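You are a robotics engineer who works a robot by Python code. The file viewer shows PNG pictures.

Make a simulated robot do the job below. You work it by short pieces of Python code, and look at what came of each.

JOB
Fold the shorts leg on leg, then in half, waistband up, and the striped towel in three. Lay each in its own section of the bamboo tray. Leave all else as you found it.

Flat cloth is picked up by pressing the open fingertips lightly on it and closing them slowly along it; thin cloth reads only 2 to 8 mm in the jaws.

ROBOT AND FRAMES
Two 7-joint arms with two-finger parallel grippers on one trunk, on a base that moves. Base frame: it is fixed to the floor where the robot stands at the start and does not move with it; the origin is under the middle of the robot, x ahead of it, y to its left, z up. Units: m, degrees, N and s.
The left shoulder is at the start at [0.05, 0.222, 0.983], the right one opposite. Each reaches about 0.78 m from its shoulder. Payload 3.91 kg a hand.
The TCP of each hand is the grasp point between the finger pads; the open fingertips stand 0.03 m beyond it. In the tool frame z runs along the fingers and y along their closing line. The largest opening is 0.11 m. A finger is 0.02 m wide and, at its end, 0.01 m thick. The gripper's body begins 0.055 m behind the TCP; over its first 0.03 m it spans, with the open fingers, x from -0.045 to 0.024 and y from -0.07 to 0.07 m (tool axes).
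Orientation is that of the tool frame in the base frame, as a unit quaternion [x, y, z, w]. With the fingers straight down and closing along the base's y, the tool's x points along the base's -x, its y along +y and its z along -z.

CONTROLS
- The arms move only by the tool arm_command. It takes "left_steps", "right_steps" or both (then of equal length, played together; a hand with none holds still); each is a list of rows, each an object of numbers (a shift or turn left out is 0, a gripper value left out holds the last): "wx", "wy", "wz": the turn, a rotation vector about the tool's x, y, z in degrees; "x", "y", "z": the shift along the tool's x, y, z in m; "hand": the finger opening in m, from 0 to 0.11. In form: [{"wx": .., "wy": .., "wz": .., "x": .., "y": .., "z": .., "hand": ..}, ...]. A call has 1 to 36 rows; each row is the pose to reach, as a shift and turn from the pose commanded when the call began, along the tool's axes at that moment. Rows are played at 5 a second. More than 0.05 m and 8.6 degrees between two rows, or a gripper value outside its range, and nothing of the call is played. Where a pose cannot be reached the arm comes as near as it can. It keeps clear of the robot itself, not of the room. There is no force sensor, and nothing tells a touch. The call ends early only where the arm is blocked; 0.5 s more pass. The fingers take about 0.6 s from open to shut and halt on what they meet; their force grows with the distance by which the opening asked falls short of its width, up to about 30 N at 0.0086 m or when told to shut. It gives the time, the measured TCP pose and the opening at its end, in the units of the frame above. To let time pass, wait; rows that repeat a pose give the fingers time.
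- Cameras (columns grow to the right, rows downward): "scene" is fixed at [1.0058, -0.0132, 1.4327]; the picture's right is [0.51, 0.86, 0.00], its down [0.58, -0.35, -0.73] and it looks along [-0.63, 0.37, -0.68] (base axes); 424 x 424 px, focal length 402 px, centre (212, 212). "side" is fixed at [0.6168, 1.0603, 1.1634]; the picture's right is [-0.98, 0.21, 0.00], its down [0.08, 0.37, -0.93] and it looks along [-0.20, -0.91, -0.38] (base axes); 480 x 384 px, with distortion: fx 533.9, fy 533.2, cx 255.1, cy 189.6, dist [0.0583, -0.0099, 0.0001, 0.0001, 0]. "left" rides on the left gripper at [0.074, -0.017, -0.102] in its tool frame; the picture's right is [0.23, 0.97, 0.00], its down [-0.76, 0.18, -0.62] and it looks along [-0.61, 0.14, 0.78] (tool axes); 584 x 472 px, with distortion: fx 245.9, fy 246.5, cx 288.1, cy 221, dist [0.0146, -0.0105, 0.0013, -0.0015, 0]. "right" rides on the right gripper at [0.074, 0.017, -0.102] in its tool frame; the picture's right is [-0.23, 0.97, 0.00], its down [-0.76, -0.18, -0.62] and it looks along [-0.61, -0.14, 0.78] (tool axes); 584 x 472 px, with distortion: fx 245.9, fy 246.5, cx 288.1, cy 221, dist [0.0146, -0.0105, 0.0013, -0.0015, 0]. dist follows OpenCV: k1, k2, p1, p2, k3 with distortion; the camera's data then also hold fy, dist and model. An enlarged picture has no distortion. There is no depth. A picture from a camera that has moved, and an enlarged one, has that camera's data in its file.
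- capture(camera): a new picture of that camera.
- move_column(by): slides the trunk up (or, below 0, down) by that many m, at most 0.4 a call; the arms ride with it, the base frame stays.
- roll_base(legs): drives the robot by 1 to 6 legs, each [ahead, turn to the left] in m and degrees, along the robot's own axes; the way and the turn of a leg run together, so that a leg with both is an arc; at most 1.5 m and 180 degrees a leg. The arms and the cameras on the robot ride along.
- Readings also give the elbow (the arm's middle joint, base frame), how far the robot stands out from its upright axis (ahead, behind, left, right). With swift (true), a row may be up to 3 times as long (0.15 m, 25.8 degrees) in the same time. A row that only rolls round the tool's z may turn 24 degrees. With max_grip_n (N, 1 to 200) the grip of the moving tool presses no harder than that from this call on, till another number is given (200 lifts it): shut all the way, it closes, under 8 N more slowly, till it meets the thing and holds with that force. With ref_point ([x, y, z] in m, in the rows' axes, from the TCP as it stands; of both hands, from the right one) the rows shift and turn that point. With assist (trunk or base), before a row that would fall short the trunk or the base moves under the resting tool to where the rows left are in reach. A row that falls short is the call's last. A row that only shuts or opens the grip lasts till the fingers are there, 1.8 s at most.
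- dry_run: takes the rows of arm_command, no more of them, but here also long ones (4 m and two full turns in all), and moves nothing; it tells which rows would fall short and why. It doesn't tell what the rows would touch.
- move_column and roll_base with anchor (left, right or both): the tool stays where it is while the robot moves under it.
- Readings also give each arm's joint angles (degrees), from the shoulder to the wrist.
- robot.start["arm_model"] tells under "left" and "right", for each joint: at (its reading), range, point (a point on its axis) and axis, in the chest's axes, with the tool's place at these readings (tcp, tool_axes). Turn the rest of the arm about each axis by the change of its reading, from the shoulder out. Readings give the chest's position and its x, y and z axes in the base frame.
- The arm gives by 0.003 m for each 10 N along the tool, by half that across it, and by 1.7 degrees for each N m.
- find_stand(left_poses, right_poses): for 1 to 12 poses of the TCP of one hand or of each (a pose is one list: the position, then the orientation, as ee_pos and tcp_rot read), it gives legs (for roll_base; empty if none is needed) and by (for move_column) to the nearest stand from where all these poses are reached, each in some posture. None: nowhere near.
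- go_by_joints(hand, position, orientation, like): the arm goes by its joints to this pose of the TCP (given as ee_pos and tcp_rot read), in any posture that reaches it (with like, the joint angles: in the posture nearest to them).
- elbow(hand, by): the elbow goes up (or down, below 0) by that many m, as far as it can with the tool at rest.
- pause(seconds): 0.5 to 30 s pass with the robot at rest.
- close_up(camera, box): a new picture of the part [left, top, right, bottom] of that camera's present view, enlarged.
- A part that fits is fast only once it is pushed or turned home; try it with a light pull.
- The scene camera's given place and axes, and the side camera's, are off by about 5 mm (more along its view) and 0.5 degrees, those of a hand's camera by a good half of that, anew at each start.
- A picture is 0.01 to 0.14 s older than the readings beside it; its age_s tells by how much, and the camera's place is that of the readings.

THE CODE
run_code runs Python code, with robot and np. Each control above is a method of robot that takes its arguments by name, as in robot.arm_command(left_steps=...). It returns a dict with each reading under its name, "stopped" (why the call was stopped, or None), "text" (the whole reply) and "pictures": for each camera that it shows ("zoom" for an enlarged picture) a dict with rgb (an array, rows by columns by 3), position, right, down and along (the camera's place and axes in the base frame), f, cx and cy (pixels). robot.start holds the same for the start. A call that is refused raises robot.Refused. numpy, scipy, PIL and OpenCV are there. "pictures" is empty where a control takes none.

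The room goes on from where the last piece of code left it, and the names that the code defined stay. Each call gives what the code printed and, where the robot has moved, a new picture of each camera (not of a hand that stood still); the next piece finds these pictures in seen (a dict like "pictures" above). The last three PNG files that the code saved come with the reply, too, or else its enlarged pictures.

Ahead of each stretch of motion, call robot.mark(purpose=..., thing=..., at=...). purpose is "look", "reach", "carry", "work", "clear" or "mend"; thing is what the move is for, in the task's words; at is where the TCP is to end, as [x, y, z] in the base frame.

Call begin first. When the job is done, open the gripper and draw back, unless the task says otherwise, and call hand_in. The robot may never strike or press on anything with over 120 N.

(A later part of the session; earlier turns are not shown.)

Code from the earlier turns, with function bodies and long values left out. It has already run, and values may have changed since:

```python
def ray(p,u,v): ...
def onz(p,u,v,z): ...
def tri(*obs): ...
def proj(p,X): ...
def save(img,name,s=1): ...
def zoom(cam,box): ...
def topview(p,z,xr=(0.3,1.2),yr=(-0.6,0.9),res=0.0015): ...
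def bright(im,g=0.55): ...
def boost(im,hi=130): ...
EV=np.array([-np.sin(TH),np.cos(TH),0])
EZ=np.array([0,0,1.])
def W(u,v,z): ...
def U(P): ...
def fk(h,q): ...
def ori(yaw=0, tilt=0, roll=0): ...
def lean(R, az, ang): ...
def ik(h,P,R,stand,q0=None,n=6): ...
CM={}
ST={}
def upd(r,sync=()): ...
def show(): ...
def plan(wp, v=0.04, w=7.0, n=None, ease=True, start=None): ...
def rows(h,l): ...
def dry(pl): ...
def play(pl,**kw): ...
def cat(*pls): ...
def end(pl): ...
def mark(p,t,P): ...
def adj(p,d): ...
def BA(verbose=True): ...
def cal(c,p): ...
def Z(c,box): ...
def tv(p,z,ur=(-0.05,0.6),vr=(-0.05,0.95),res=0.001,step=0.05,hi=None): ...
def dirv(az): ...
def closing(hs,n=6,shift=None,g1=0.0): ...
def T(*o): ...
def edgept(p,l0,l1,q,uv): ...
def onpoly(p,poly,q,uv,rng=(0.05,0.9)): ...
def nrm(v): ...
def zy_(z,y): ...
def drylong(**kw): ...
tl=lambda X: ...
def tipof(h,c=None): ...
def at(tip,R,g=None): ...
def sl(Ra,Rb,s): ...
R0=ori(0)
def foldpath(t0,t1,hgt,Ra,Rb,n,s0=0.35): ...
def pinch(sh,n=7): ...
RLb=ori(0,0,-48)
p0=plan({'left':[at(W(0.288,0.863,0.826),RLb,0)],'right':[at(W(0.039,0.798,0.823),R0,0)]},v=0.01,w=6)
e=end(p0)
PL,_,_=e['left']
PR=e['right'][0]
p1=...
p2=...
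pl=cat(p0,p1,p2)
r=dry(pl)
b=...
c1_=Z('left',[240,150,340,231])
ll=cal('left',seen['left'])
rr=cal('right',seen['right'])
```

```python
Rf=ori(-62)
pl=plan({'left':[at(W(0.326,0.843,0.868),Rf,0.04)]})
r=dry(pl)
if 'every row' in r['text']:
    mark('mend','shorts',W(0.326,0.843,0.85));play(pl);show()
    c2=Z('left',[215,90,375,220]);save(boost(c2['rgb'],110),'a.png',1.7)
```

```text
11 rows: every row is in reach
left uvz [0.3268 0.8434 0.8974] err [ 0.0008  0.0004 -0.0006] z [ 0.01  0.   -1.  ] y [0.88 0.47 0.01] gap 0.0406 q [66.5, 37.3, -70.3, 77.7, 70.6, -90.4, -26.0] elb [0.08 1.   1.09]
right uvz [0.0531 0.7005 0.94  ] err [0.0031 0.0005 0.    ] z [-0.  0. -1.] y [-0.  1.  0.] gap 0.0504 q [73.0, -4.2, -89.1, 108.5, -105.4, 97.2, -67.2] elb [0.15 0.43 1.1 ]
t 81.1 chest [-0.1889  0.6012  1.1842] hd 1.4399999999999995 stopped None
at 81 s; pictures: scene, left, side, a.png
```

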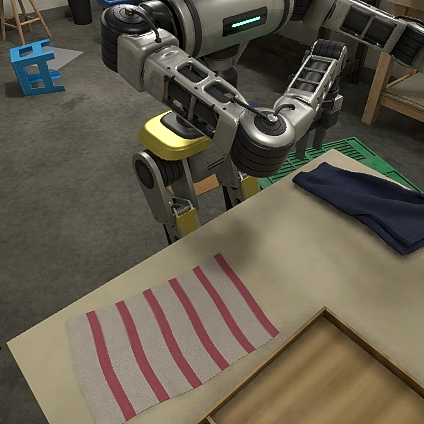

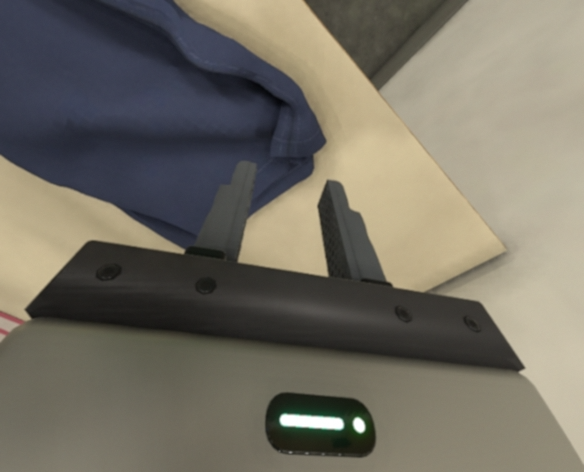

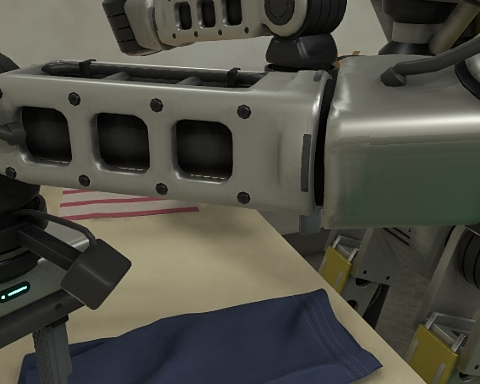

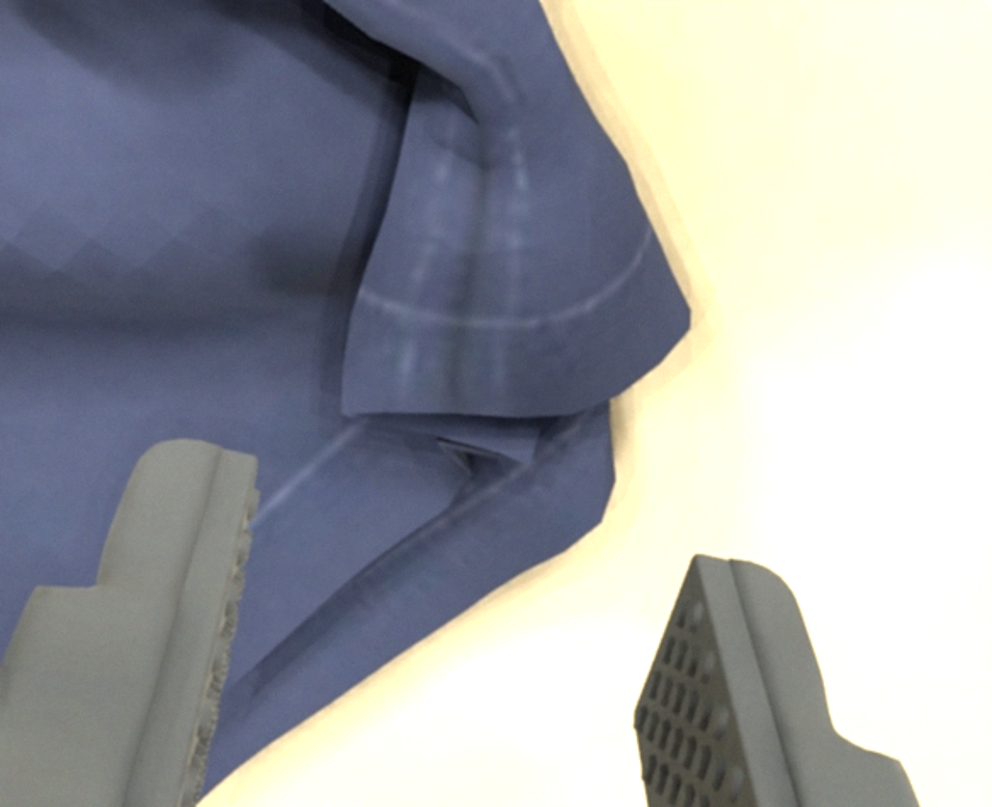

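```python
for n,p,q in [('tip',(288,502),(343,414)),('stitch edge',(408,480),(360,295)),('stitch seam',(438,598),(463,322)),('far apex',(478,712),(690,318)),('stitch fold',(540,680),(650,232)),('root',(628,436),(417,65)),('bottom hem',(287,692),(602,522)),('inner notch',(296,562),(438,438))]:
    print(n,end=' ');T((c1_,p[0]/1.7,p[1]/1.7),(c2,q[0]/1.7,q[1]/1.7))
```

```text
tip [0.3164 0.835  0.831 ] [0.0004, 0.0004]
stitch edge [0.309  0.8472 0.8312] [0.0005, 0.0005]
stitch seam [0.3181 0.854  0.8376] [0.0007, 0.0007]
far apex [0.345  0.8644 0.8177] [0.0034, 0.0034]
stitch fold [0.3308 0.87   0.8274] [0.0033, 0.0033]
root [0.2992 0.8684 0.826 ] [0.0004, 0.0004]
bottom hem [0.358  0.8382 0.8104] [0.0005, 0.0005]
inner notch [0.3293 0.8369 0.8228] [0.0007, 0.0007]
at 81 s; pictures: none, as the robot has not moved
```

```python
pl=plan({'left':[at(W(0.3245,0.851,0.845),Rf,0.054),at(W(0.3245,0.851,0.8215),Rf,0.054)]},v=0.012)
play(pl);play(pinch({'left':np.zeros(3)+1e-4*EZ},5));show()
c3=Z('left',[200,80,400,242]);save(boost(c3['rgb'],110),'a.png',1.3)
if ST['left_finger_gap']>0.002:
    Rf2=ori(-15,0,-35)
    pl=plan({'left':[at(W(0.333,0.866,0.838),sl(Rf,Rf2,0.5),0),at(W(0.337,0.882,0.828),Rf2,0)]},v=0.01,w=6.5)
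    r=dry(pl)
    if 'every row' in r['text']:
        play(pl);show();c3=Z('left',[120,0,420,242]);save(boost(c3['rgb'],110),'b.png',1.6)
```

```text
left uvz [0.3262 0.8503 0.8514] err [ 0.0017 -0.0007 -0.0002] z [ 0.01  0.   -1.  ] y [0.88 0.47 0.01] gap 0.0034 q [62.1, 36.7, -71.3, 74.2, 68.2, -84.8, -28.4] elb [0.08 0.99 1.07]
right uvz [0.0532 0.7005 0.94  ] err [0.0032 0.0005 0.    ] z [-0.  0. -1.] y [-0.  1.  0.] gap 0.0504 q [73.0, -4.2, -89.1, 108.5, -105.4, 97.2, -67.2] elb [0.15 0.43 1.1 ]
t 94.2 chest [-0.1889  0.6012  1.1842] hd 1.4399999999999995 stopped None
11 rows: every row is in reach
left uvz [0.3428 0.8981 0.8505] err [ 0.0014 -0.0005 -0.0021] z [-0.15 -0.56 -0.82] y [ 0.21  0.79 -0.57] gap 0.0031 q [61.5, 30.2, -54.1, 32.4, 92.8, -92.3, -21.3] elb [0.09 0.96 1.07]
right uvz [0.0532 0.7004 0.94  ] err [0.0032 0.0004 0.    ] z [-0.  0. -1.] y [-0.  1.  0.] gap 0.0504 q [73.0, -4.2, -89.1, 108.5, -105.4, 97.2, -67.2] elb [0.15 0.43 1.1 ]
t 96.9 chest [-0.1888  0.6011  1.1842] hd 1.4399999999999995 stopped None
at 97 s; pictures: scene, left, side, a.png, b.png
```

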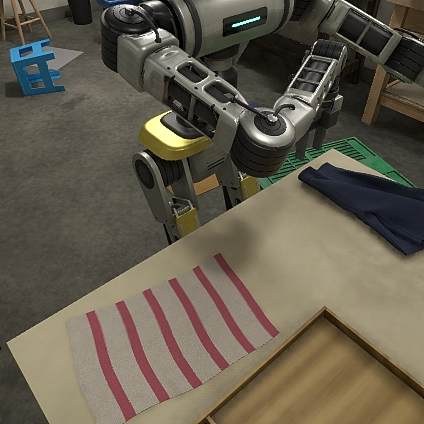

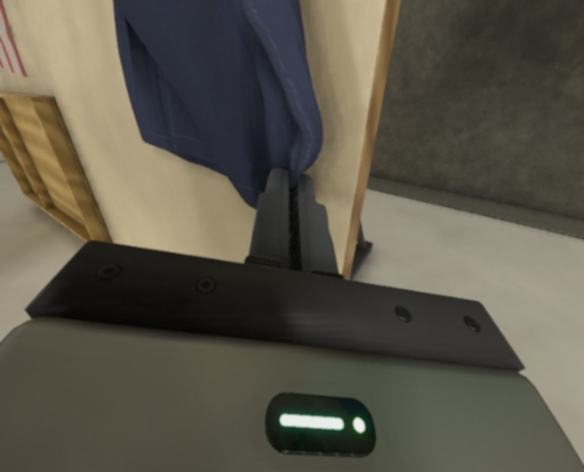

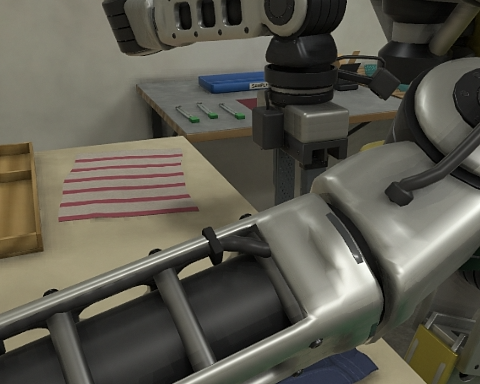

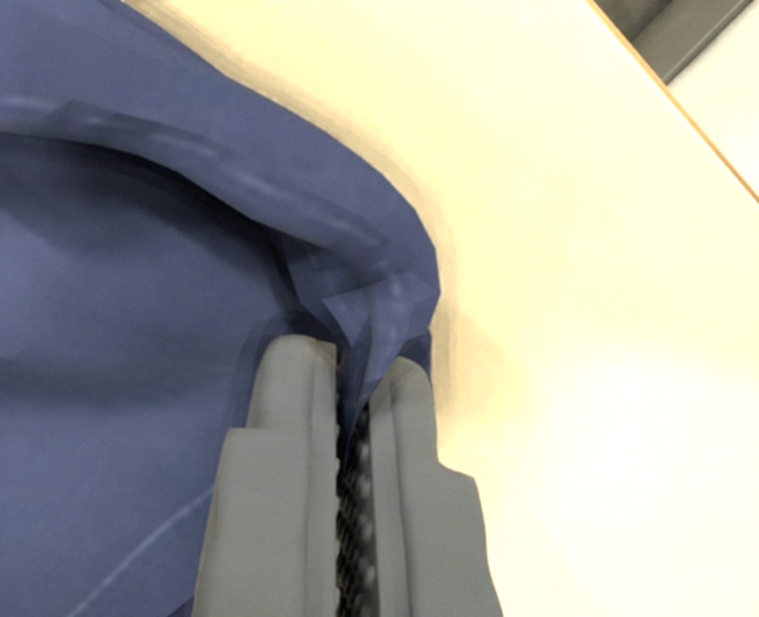

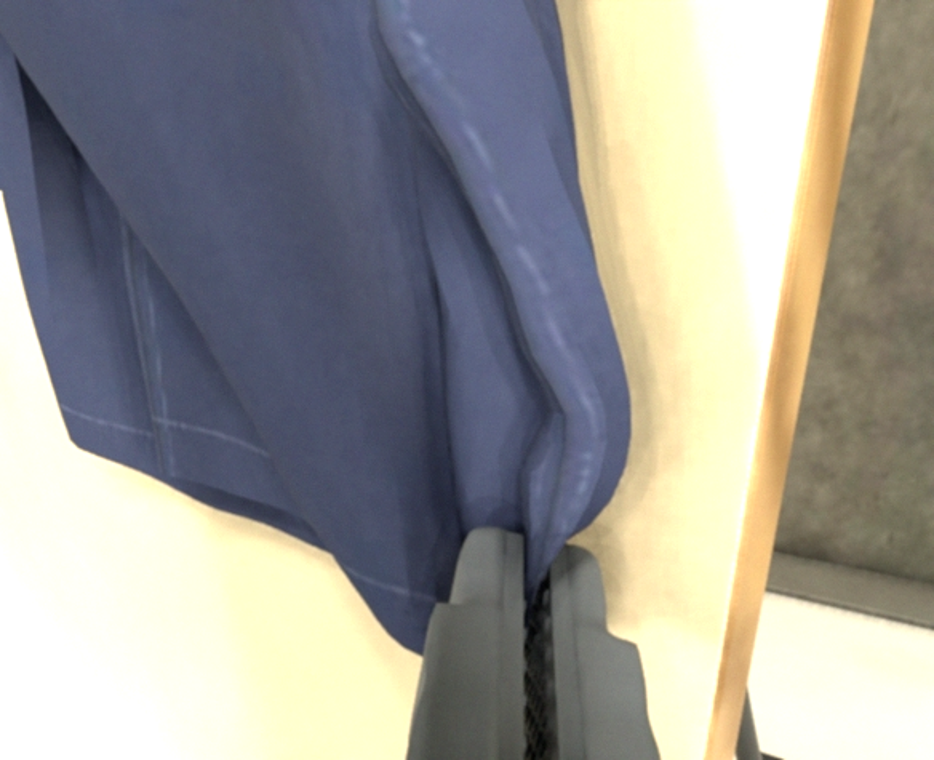

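```python
b=Z('scene',[274,135,424,285]);save(boost(b['rgb'],110),'a.png',2.2)
ll=cal('left',seen['left']);rr=cal('right',robot.capture(camera='right')['pictures']['right'])
save(np.hstack([tv(p,0.812,(-0.02,0.42),(0.64,0.95),0.0006,0.02,hi=120) for p in(ll,rr,b)]),'b.png')
```

```text
at 97 s; pictures: a.png, b.png
```

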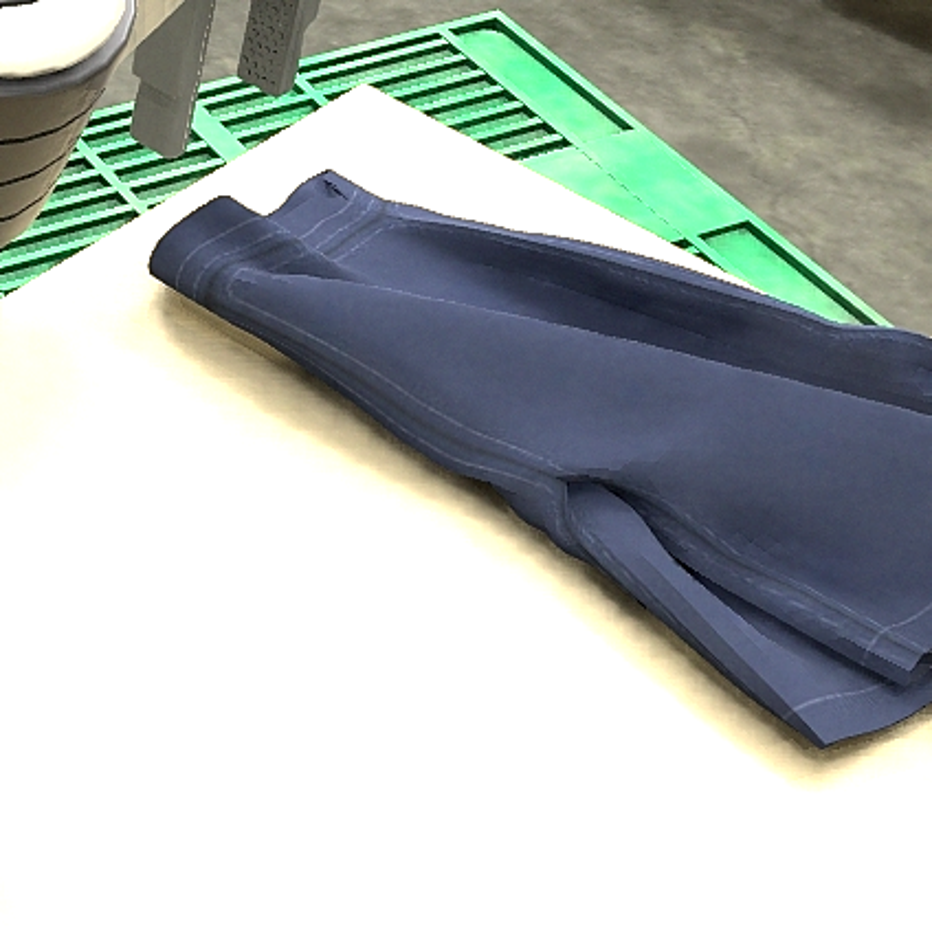

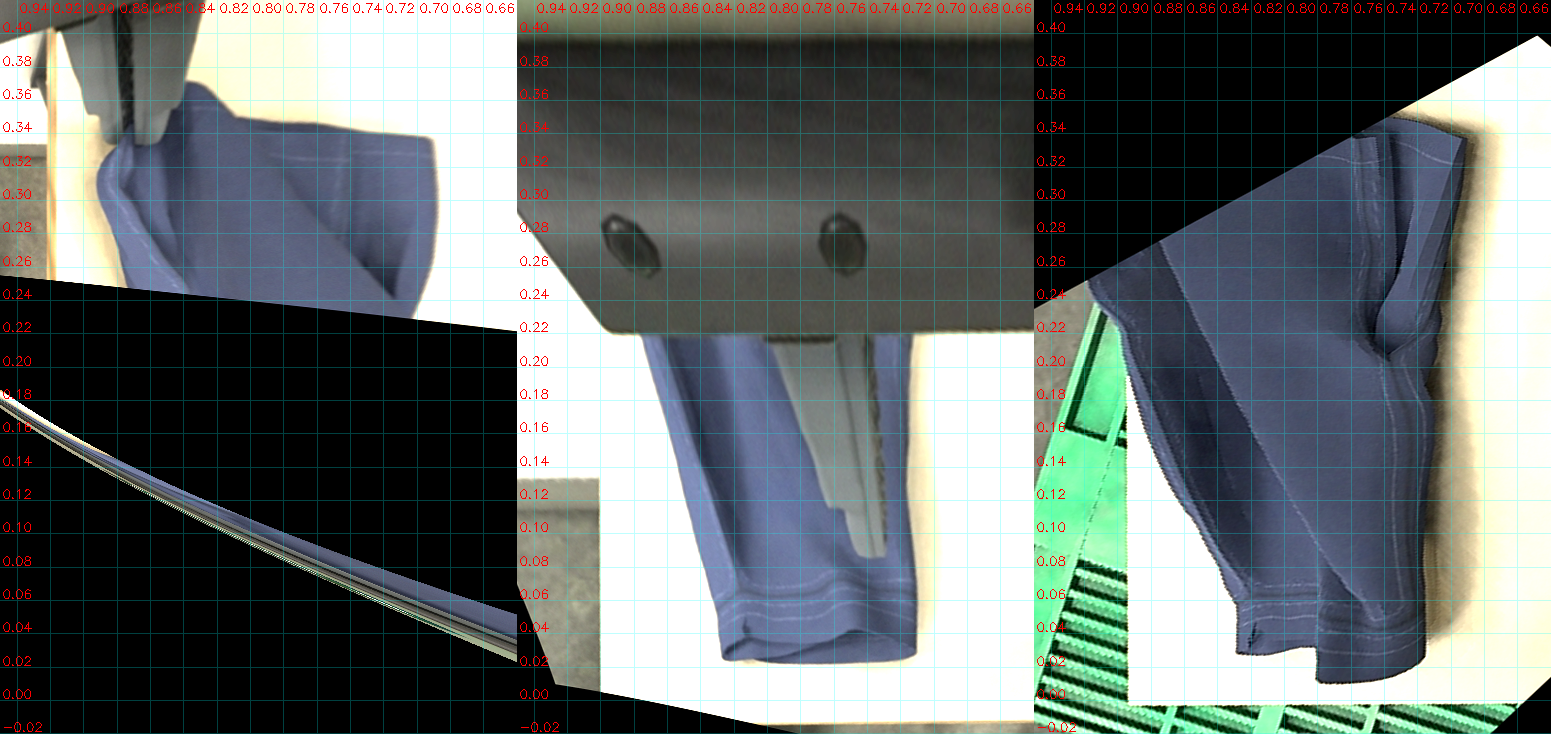

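```python
Rf3=ori(-5,0,-50)
p0=plan({'left':[at(W(0.326,0.856,0.828),Rf3,0)]},v=0.008,w=5)
PL=p0['left'][-1][0]
p1={'left':[[PL-0.002*Rf3[:,2],Rf3,0.012],[PL-0.008*Rf3[:,2],Rf3,0.024]]}
p2=plan({'left':[(PL-0.045*Rf3[:,2],Rf3,0.03),(W(0.24,0.84,0.96),ori(0,0,-8),0.05)]},v=0.025,w=7.5,start=end(p1))
r=dry(cat(p0,p1,p2))
if 'every row' in r['text']:
    play(p0);mark('clear','shorts',p2['left'][-1][0]);play(cat(p1,p2));show()
    b=Z('scene',[274,135,424,285]);save(boost(b['rgb'],110),'a.png',2.2)
    c=Z('left',[90,0,400,250]);save(boost(c['rgb'],120),'c.png',1.6)
    rr=cal('right',robot.capture(camera='right')['pictures']['right'])
    save(np.hstack([tv(p,0.815,(-0.02,0.42),(0.64,0.95),0.0006,0.02,hi=120) for p in(c,rr,b)]),'b.png')
```

```text
16 rows: every row is in reach
left uvz [0.2414 0.8391 0.959 ] err [ 0.0014 -0.0009 -0.001 ] z [ 0.   -0.14 -0.99] y [-0.    0.99 -0.14] gap 0.0502 q [61.5, 52.4, -60.0, 105.0, 80.5, -94.7, 46.4] elb [0.03 1.05 1.1 ]
right uvz [0.0532 0.7004 0.94  ] err [0.0032 0.0004 0.    ] z [-0.  0. -1.] y [-0.  1.  0.] gap 0.0504 q [73.0, -4.2, -89.0, 108.6, -105.3, 97.2, -67.2] elb [0.15 0.43 1.1 ]
t 101.4 chest [-0.1899  0.6031  1.1825] hd 1.4399999999999995 stopped None
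at 101 s; pictures: scene, left, side, a.png, c.png, b.png
```

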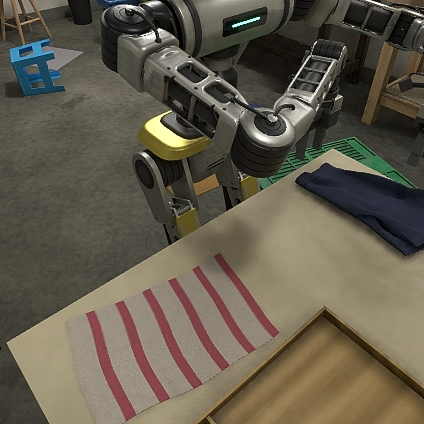

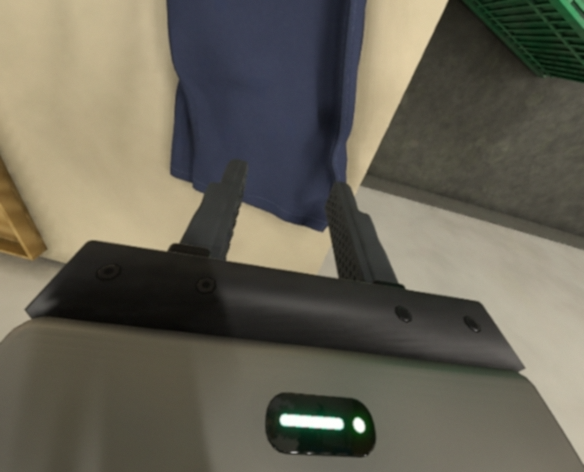

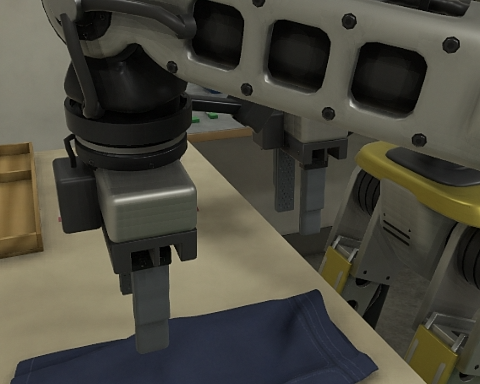

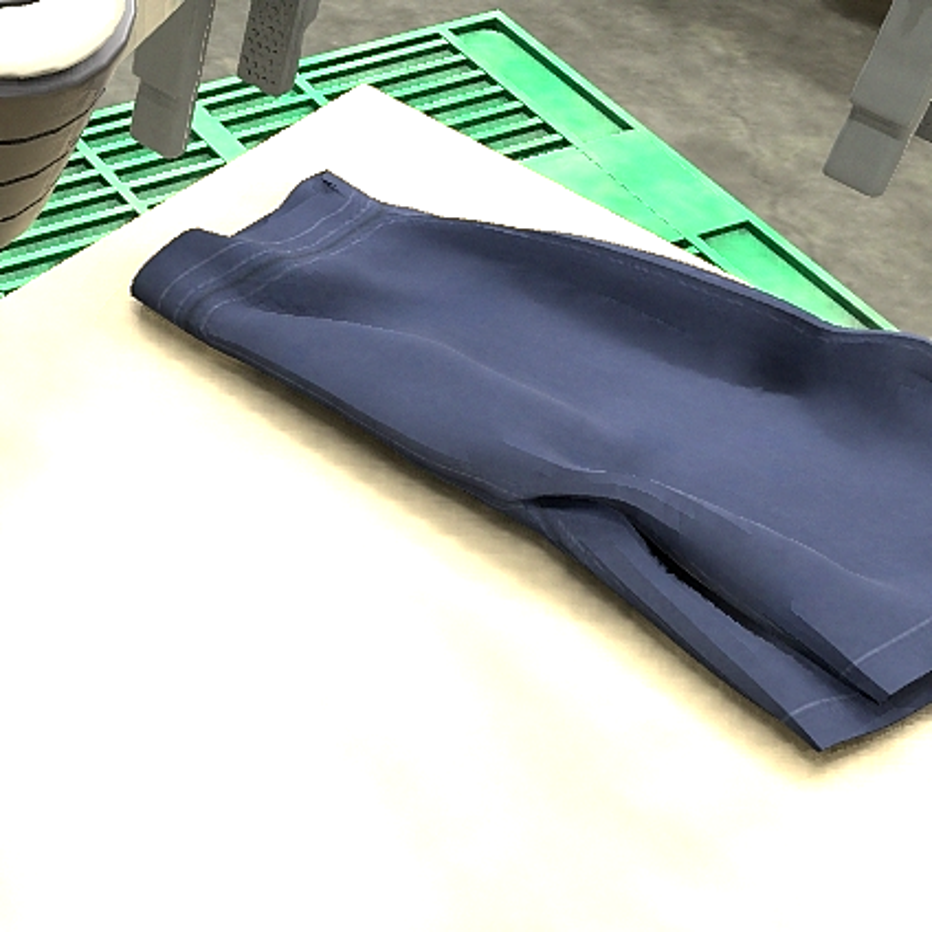

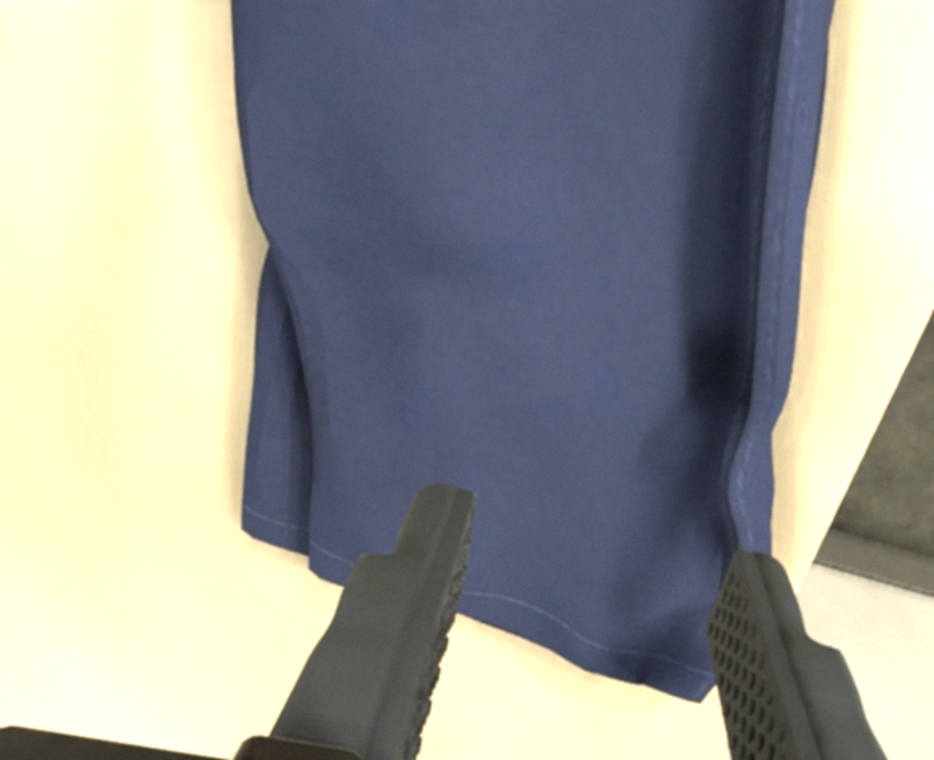

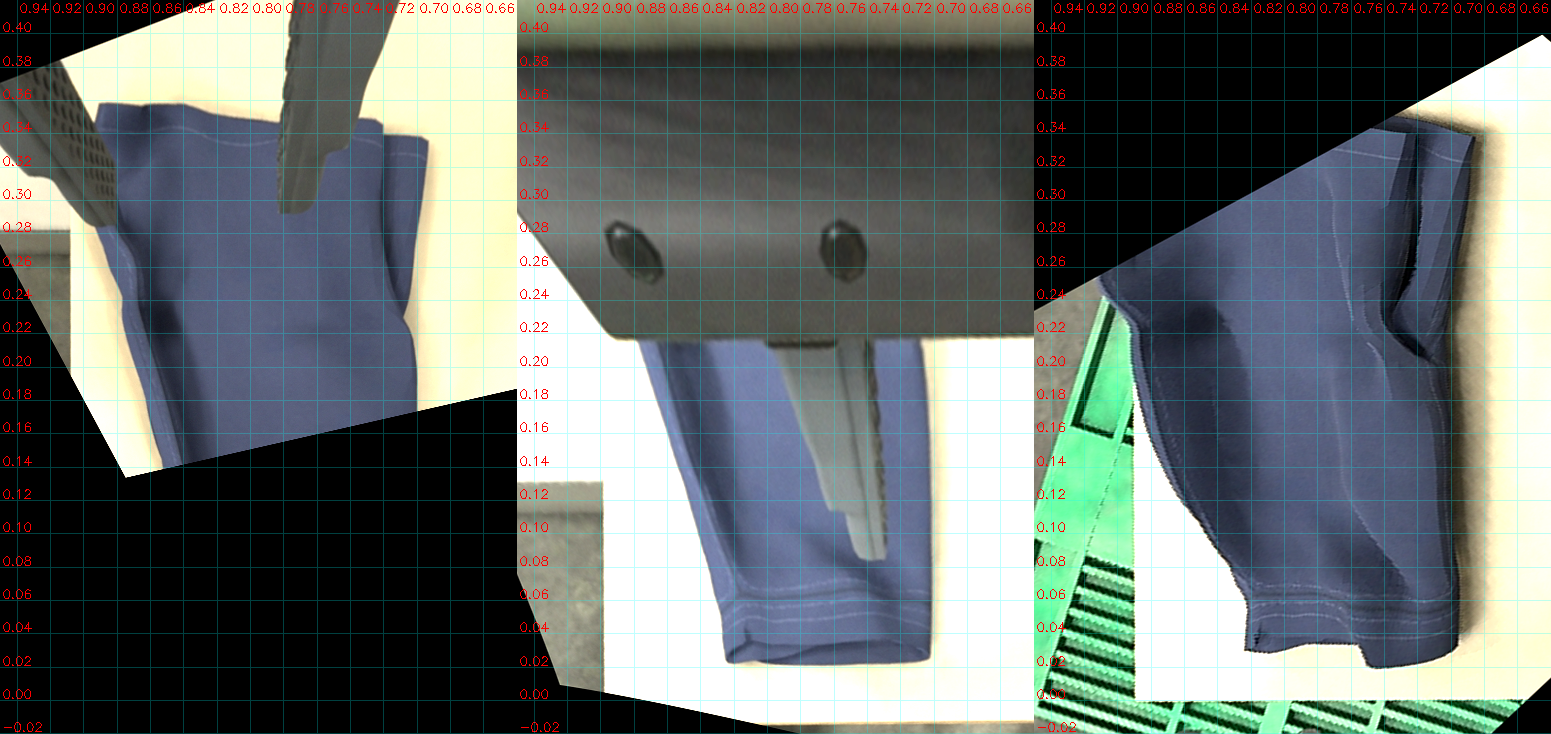

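```python
d=Z('right',[260,30,460,192]);save(boost(d['rgb'],110),'a.png',1.7)
def edgegrasp(edge,az,yaw,inside,g0,th,zin,zout=0.8015,n=8):
    # az: direction from the edge into the cloth; inner pad stays 'inside' past the edge, outer pad sweeps along the table
    e=dirv(az);R=lean(ori(yaw),az,th);yv=R[:,1]*np.sign(R[:,1]@e);s=np.sin(np.radians(th));out=[]
    for i in range(n+1):
        g=g0*(1-i/n);zi=max(zout+g*s,zin)
        inner=edge*np.array([1,1,0])+e*inside+EZ*zi
        out.append(list(at(inner-yv*max(g,0.004)/2,R,g)))
    return out
eg=edgegrasp(W(0.022,0.765,0),0,-90,0.040,0.054,10,0.806)
Rw=eg[0][1]
app=plan({'left':[(W(0.10,0.79,0.93),sl(CM['left'][1],Rw,0.7),0.054),(eg[0][0]+EZ*0.045,Rw,0.054),tuple(eg[0])],
          'right':[(W(0.10,0.52,0.98),ori(-20),0.05),(W(0.12,0.46,1.0),ori(-30),0.05),(W(0.12,0.46,1.0),ori(-30),0.05)]},v=0.035,w=7.5)
f2=foldpath(tipof('',eg[-1]),W(0.312,0.768,0.84),0.125,Rw,lean(ori(-90),180,20),20)
ll_=app['left'][::2]+[app['left'][-1]]+eg[2::3]+f2
drylong(left=ll_,right=app['right'][::2]+[app['right'][-1]]*(len(ll_)-len(app['right'][::2])))
print(len(app['left']))
```

```text
left hand would fall short: row 7, 8, 9, 17 (row 7: joint 4 at its end (1 is at the shoulder); short by 0.043 m and 11.0 degrees; another posture of the arm reaches the last pose; with assist the robot looks for a place from which the rows are in reach)
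17
at 101 s; pictures: scene, side, a.png
```

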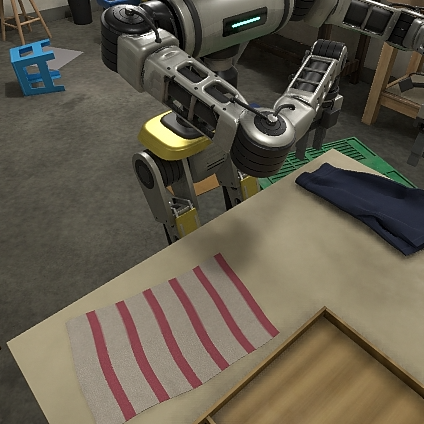

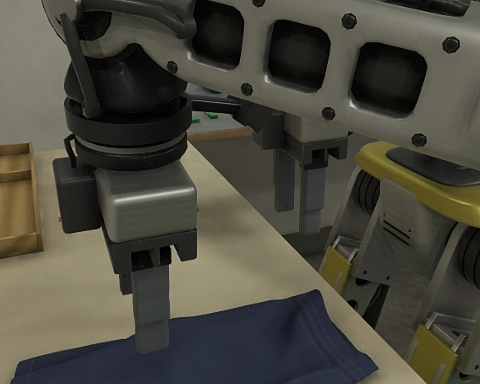

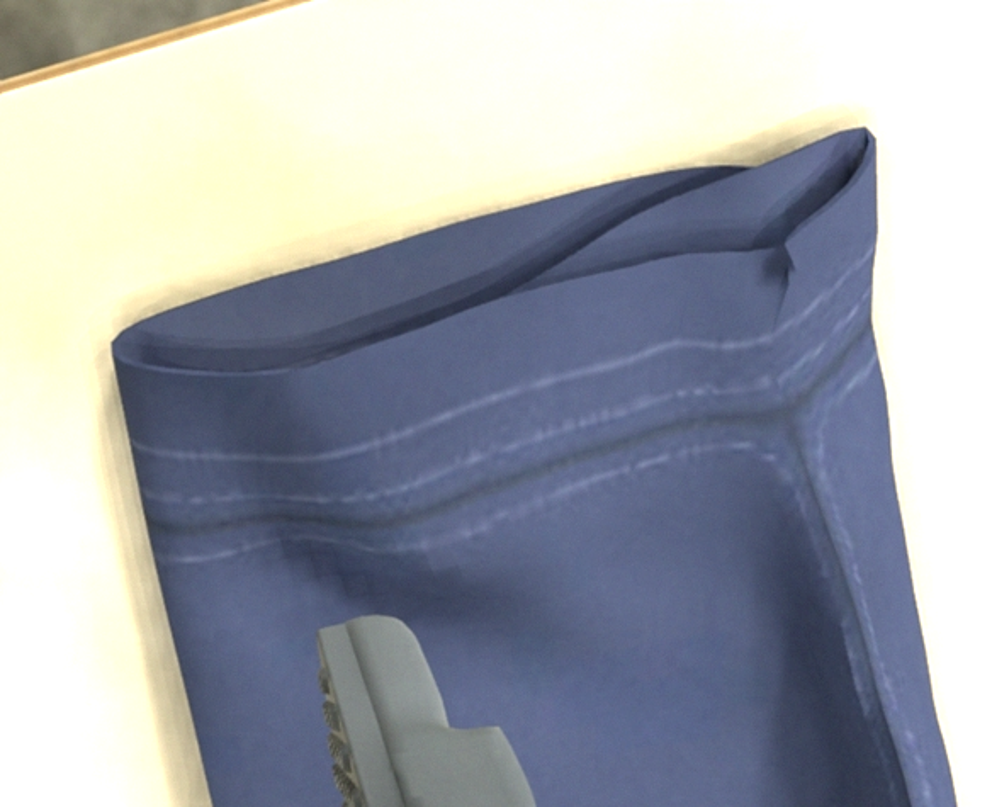

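```python
mark('reach','shorts',eg[0][0])
r=robot.roll_base(legs=[[-0.06,0]]);upd(r,('left','right'));show()
app=plan({'left':[(W(0.085,0.79,0.925),sl(CM['left'][1],ori(-90),0.7),0.054),(eg[0][0]+EZ*0.04,sl(ori(-90),Rw,0.6),0.054),tuple(eg[0])],
          'right':[(W(0.04,0.54,0.975),ori(-15),0.05),(W(0.06,0.47,0.99),ori(-25),0.05),(W(0.06,0.46,0.99),ori(-25),0.05)]},v=0.035,w=7.5)
for ln in (20,12):
    f2=foldpath(tipof('',eg[-1]),W(0.312,0.768,0.84),0.125,Rw,lean(ori(-90),180,ln),20)
    ll_=app['left'][::2]+[app['left'][-1]]+eg[2::3]+f2
    drylong(left=ll_,right=app['right'][::2]+[app['right'][-1]]*(len(ll_)-len(app['right'][::2])))
print(min(np.linalg.norm(a[0]-b[0]) for a,b in zip(app['left'],app['right'])))
```

```text
left uvz [0.1797 0.837  0.9589] err [0. 0. 0.] z [ 0.   -0.14 -0.99] y [-0.    0.99 -0.14] gap 0.0502 q [61.4, 52.4, -59.9, 105.0, 80.6, -94.7, 46.3] elb [-0.03  1.05  1.1 ]
right uvz [-0.0081  0.699   0.9378] err [0. 0. 0.] z [-0.  0. -1.] y [0. 1. 0.] gap 0.0504 q [73.0, -4.3, -89.1, 108.4, -105.4, 97.2, -67.2] elb [0.08 0.43 1.1 ]
t 102.8 chest [-0.2509  0.6     1.1837] hd 0.6400000000000006 stopped None
left hand would fall short: row 31, 32, 33 (row 31: the arm is stretched; short by 0.01 m and 1.0 degrees; no clear posture reaches the last pose from here; it does with the base 0.1 m ahead and 0.0 to the left; it does with the tool turned by [5.0, -30.0, 0.0] degrees about the base axes; with assist the robot looks for a place from which the rows are in reach)
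every row is in reach
0.22802762406503455
at 103 s; pictures: scene, right, left, side
```

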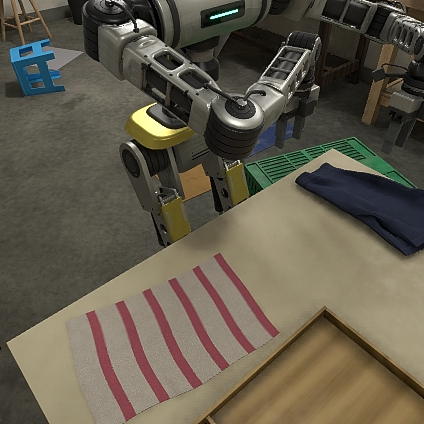

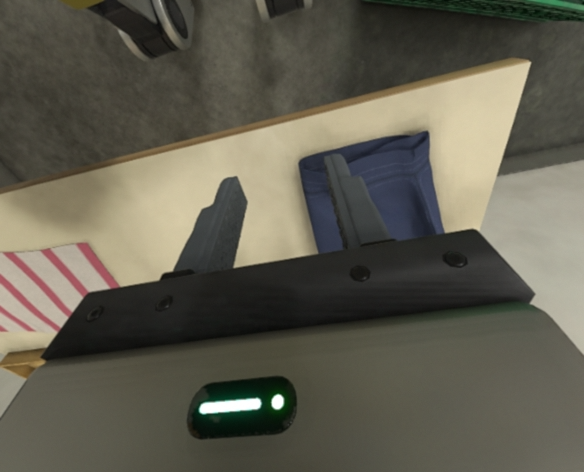

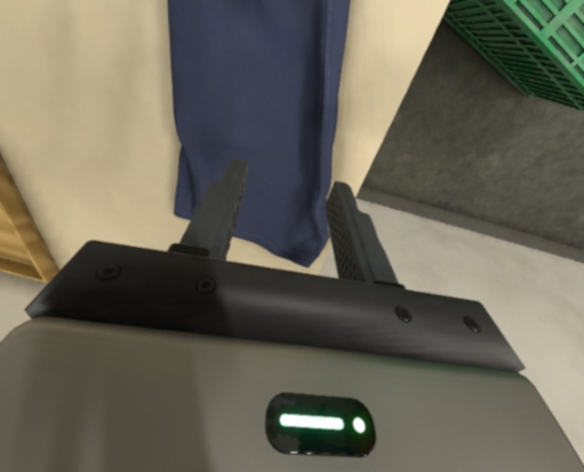

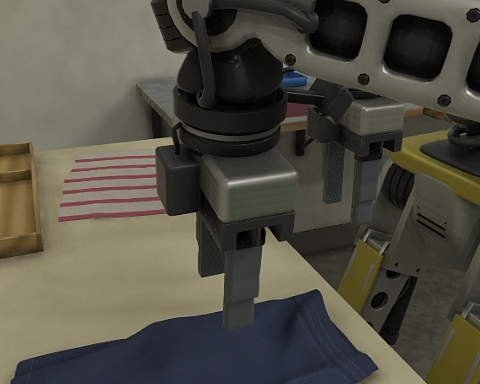

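```python
play(app);show()
c=Z('left',[160,60,420,270]);a=Z('side',[270,274,408,384])
save(boost(c['rgb'],130),'a.png',1.5);save(boost(a['rgb'],140),'b.png',1.7)
```

```text
left uvz [0.0296 0.7644 0.8365] err [-0.0006 -0.0006  0.0008] z [ 0.17  0.01 -0.99] y [ 0.99 -0.    0.17] gap 0.0531 q [47.4, 51.0, -85.9, 134.0, 40.9, -86.4, -7.8] elb [-0.06  1.05  1.05]
right uvz [0.0582 0.4597 0.9915] err [-0.0018 -0.0003  0.0015] z [ 0.  0. -1.] y [0.42 0.91 0.  ] gap 0.0504 q [79.4, 48.1, -79.5, 133.6, -93.4, 96.6, -69.1] elb [0.02 0.18 1.15]
t 106.5 chest [-0.2513  0.6003  1.1854] hd 0.6400000000000006 stopped None
at 107 s; pictures: scene, right, left, side, a.png, b.png
```

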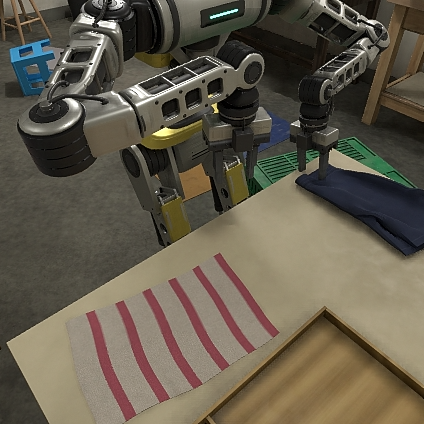

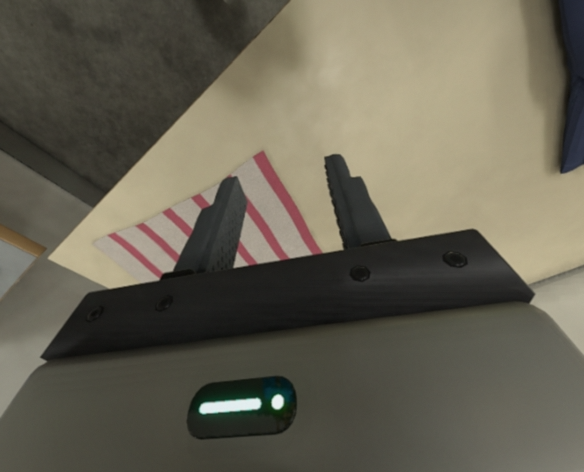

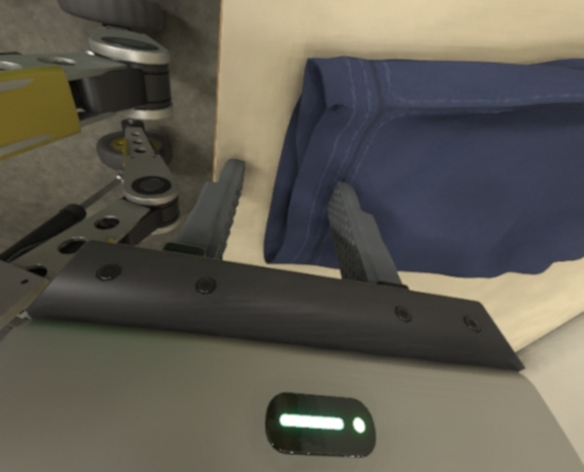

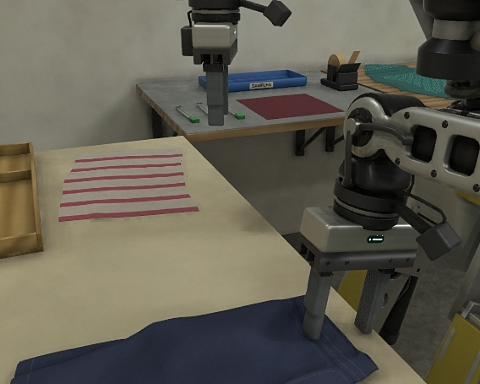

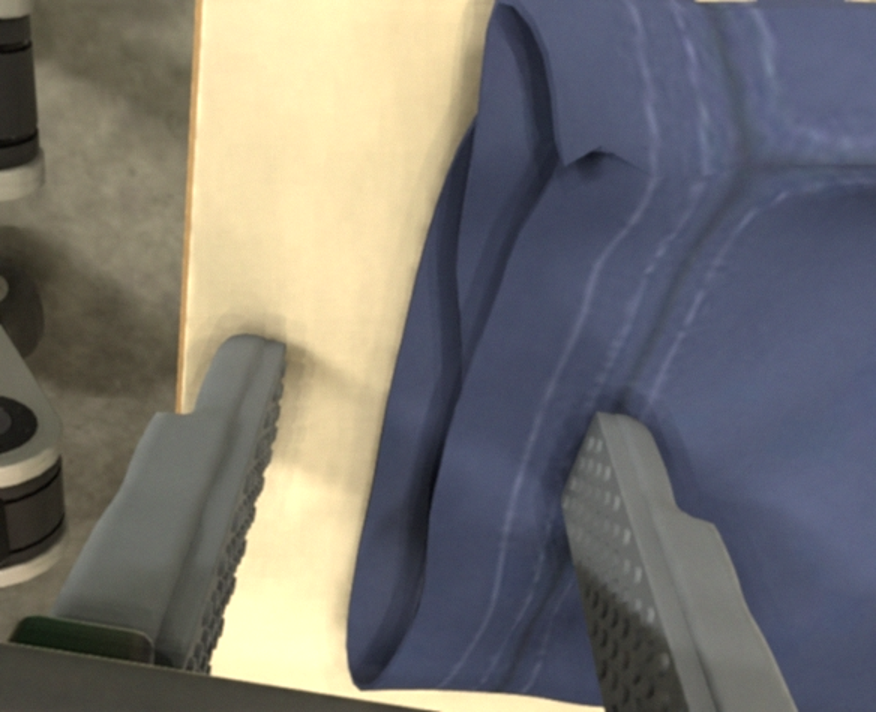

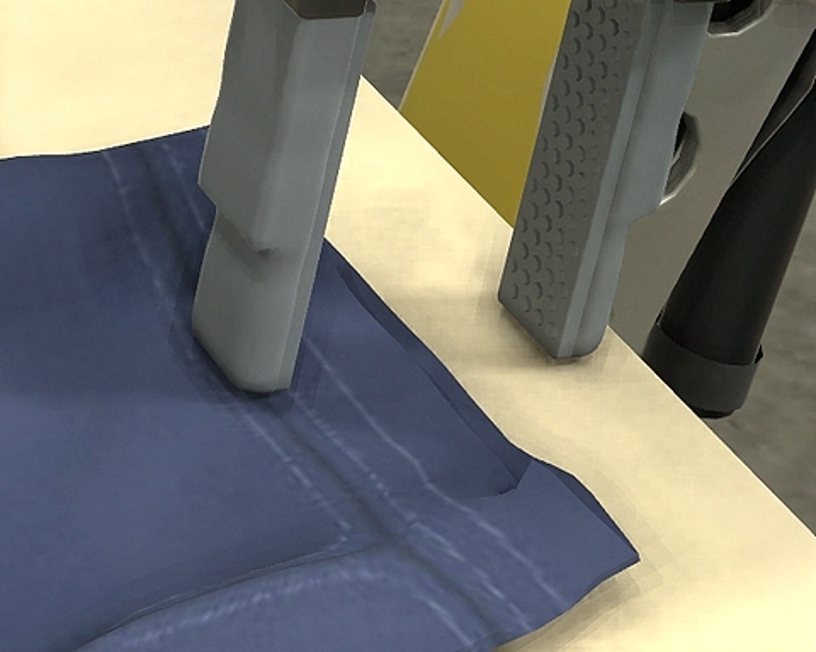

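```python
eg=edgegrasp(W(0.022,0.765,0),0,-90,0.041,0.054,10,0.8055,zout=0.7995)
mark('work','shorts',W(0.315,0.768,0.87))
play({'left':eg[1:]+[eg[-1]]});show()
Rend=lean(ori(-90),180,12)
f2=foldpath(tipof('left'),W(0.312,0.768,0.842),0.125,Rw,Rend,20)
if ST['left_finger_gap']>0.003:
    play({'left':f2[:7]});show()
c=Z('left',[160,40,460,282]);a=Z('side',[180,200,410,384])
save(boost(c['rgb'],130),'a.png',1.5);save(boost(a['rgb'],140),'b.png',1.7)
```

```text
left uvz [0.0545 0.7658 0.8358] err [-0.0013  0.0008  0.0011] z [ 0.17  0.   -0.98] y [ 0.98 -0.    0.17] gap 0.0069 q [49.2, 50.1, -84.1, 129.6, 43.9, -84.8, -11.4] elb [-0.05  1.04  1.05]
right uvz [0.058  0.4597 0.9915] err [-0.002  -0.0003  0.0015] z [ 0.  0. -1.] y [0.42 0.91 0.  ] gap 0.0504 q [79.4, 48.0, -79.5, 133.6, -93.4, 96.6, -69.0] elb [0.02 0.18 1.15]
t 108.6 chest [-0.2515  0.6002  1.1853] hd 0.6400000000000006 stopped None
left uvz [0.1101 0.7659 0.9464] err [0.001  0.0003 0.0016] z [ 0.17  0.   -0.98] y [ 0.98 -0.    0.17] gap 0.002 q [63.3, 48.0, -71.9, 127.8, 65.1, -96.1, -16.7] elb [-0.02  1.04  1.09]
right uvz [0.0582 0.4598 0.9914] err [-0.0018 -0.0002  0.0014] z [ 0.  0. -1.] y [0.42 0.91 0.  ] gap 0.0504 q [79.4, 48.0, -79.5, 133.6, -93.4, 96.6, -69.0] elb [0.02 0.18 1.15]
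t 110.3 chest [-0.2512  0.6003  1.1853] hd 0.6400000000000006 stopped None
at 111 s; pictures: scene, left, side, a.png, b.png
```

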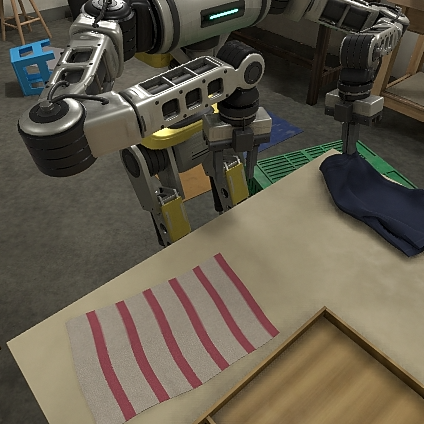

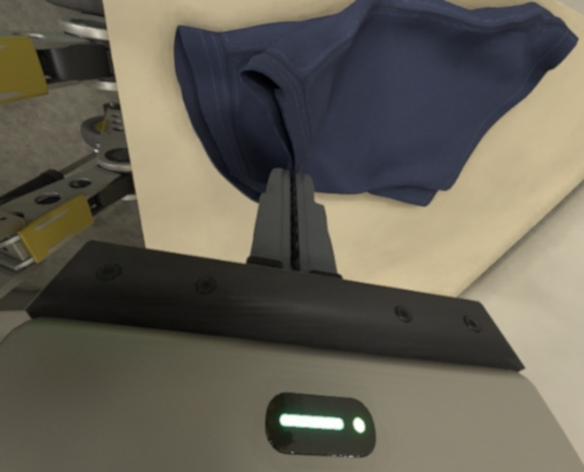

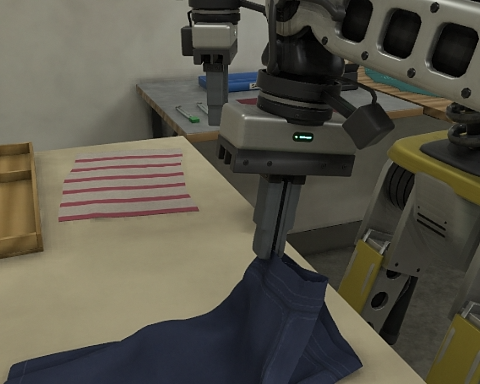

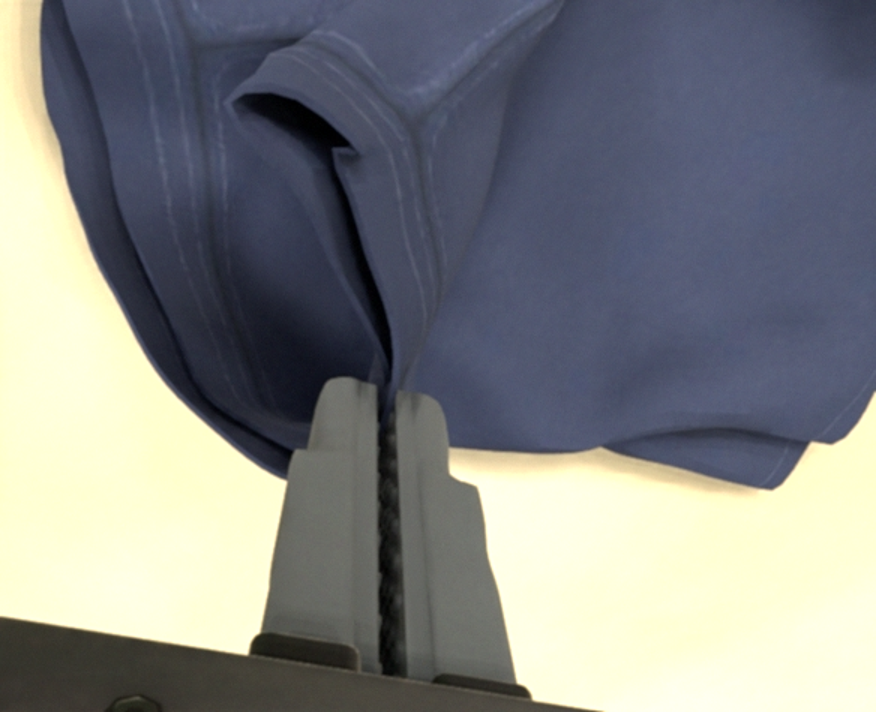

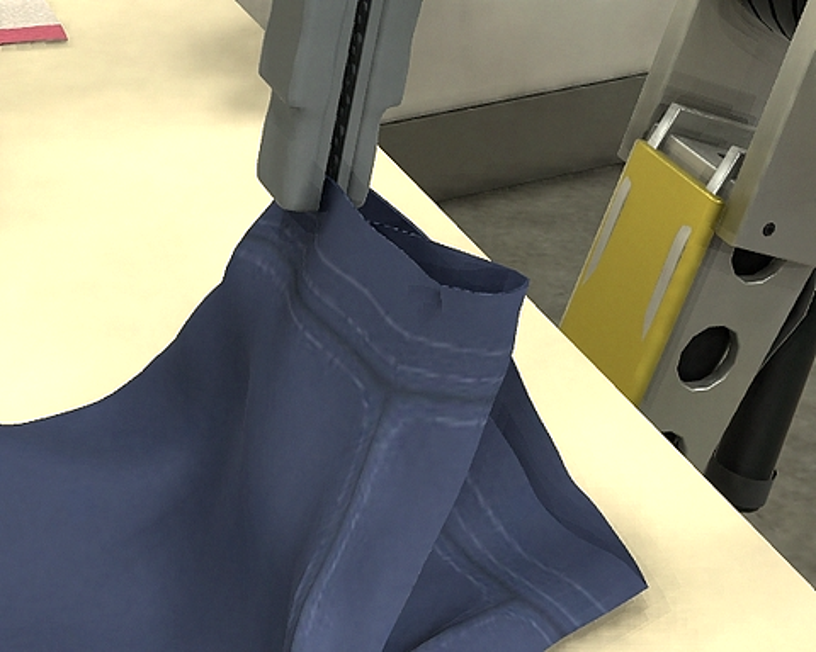

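```python
mark('mend','shorts',W(0.03,0.765,0.85))
Rv=lean(ori(-90),0,5)
p0=plan({'left':[at(W(0.065,0.765,0.872),Rw,0),at(W(0.034,0.765,0.818),Rw,0)]},v=0.025)
PL=p0['left'][-1][0]
p1={'left':[[PL+0.002*EZ,Rw,0.015],[PL+0.006*EZ,Rw,0.035]]}
p2=plan({'left':[at(W(0.040,0.768,0.85),Rv,0.07)]},v=0.015,start=end(p1))
pl=cat(p0,p1,p2);r=dry(pl)
if 'every row' in r['text']:
    play(pl);show()
    c=Z('left',[160,20,460,262]);a=Z('side',[230,240,410,384]);b=Z('scene',[274,135,424,285])
    save(boost(c['rgb'],130),'a.png',1.5);save(boost(a['rgb'],140),'b.png',1.7);save(boost(b['rgb'],110),'c.png',2)
```

```text
12 rows: every row is in reach
left uvz [0.0379 0.7697 0.8799] err [0.0005 0.0017 0.    ] z [ 0.09  0.   -1.  ] y [ 1.   -0.    0.09] gap 0.0704 q [53.7, 52.2, -80.1, 135.6, 56.0, -91.0, -10.4] elb [-0.05  1.05  1.07]
right uvz [0.0581 0.4598 0.9914] err [-0.0019 -0.0002  0.0014] z [ 0.  0. -1.] y [0.42 0.91 0.  ] gap 0.0504 q [79.5, 48.0, -79.4, 133.6, -93.2, 96.7, -69.0] elb [0.02 0.18 1.15]
t 113.4 chest [-0.25    0.6002  1.1824] hd 0.6400000000000006 stopped None
at 113 s; pictures: scene, left, side, a.png, b.png, c.png
```

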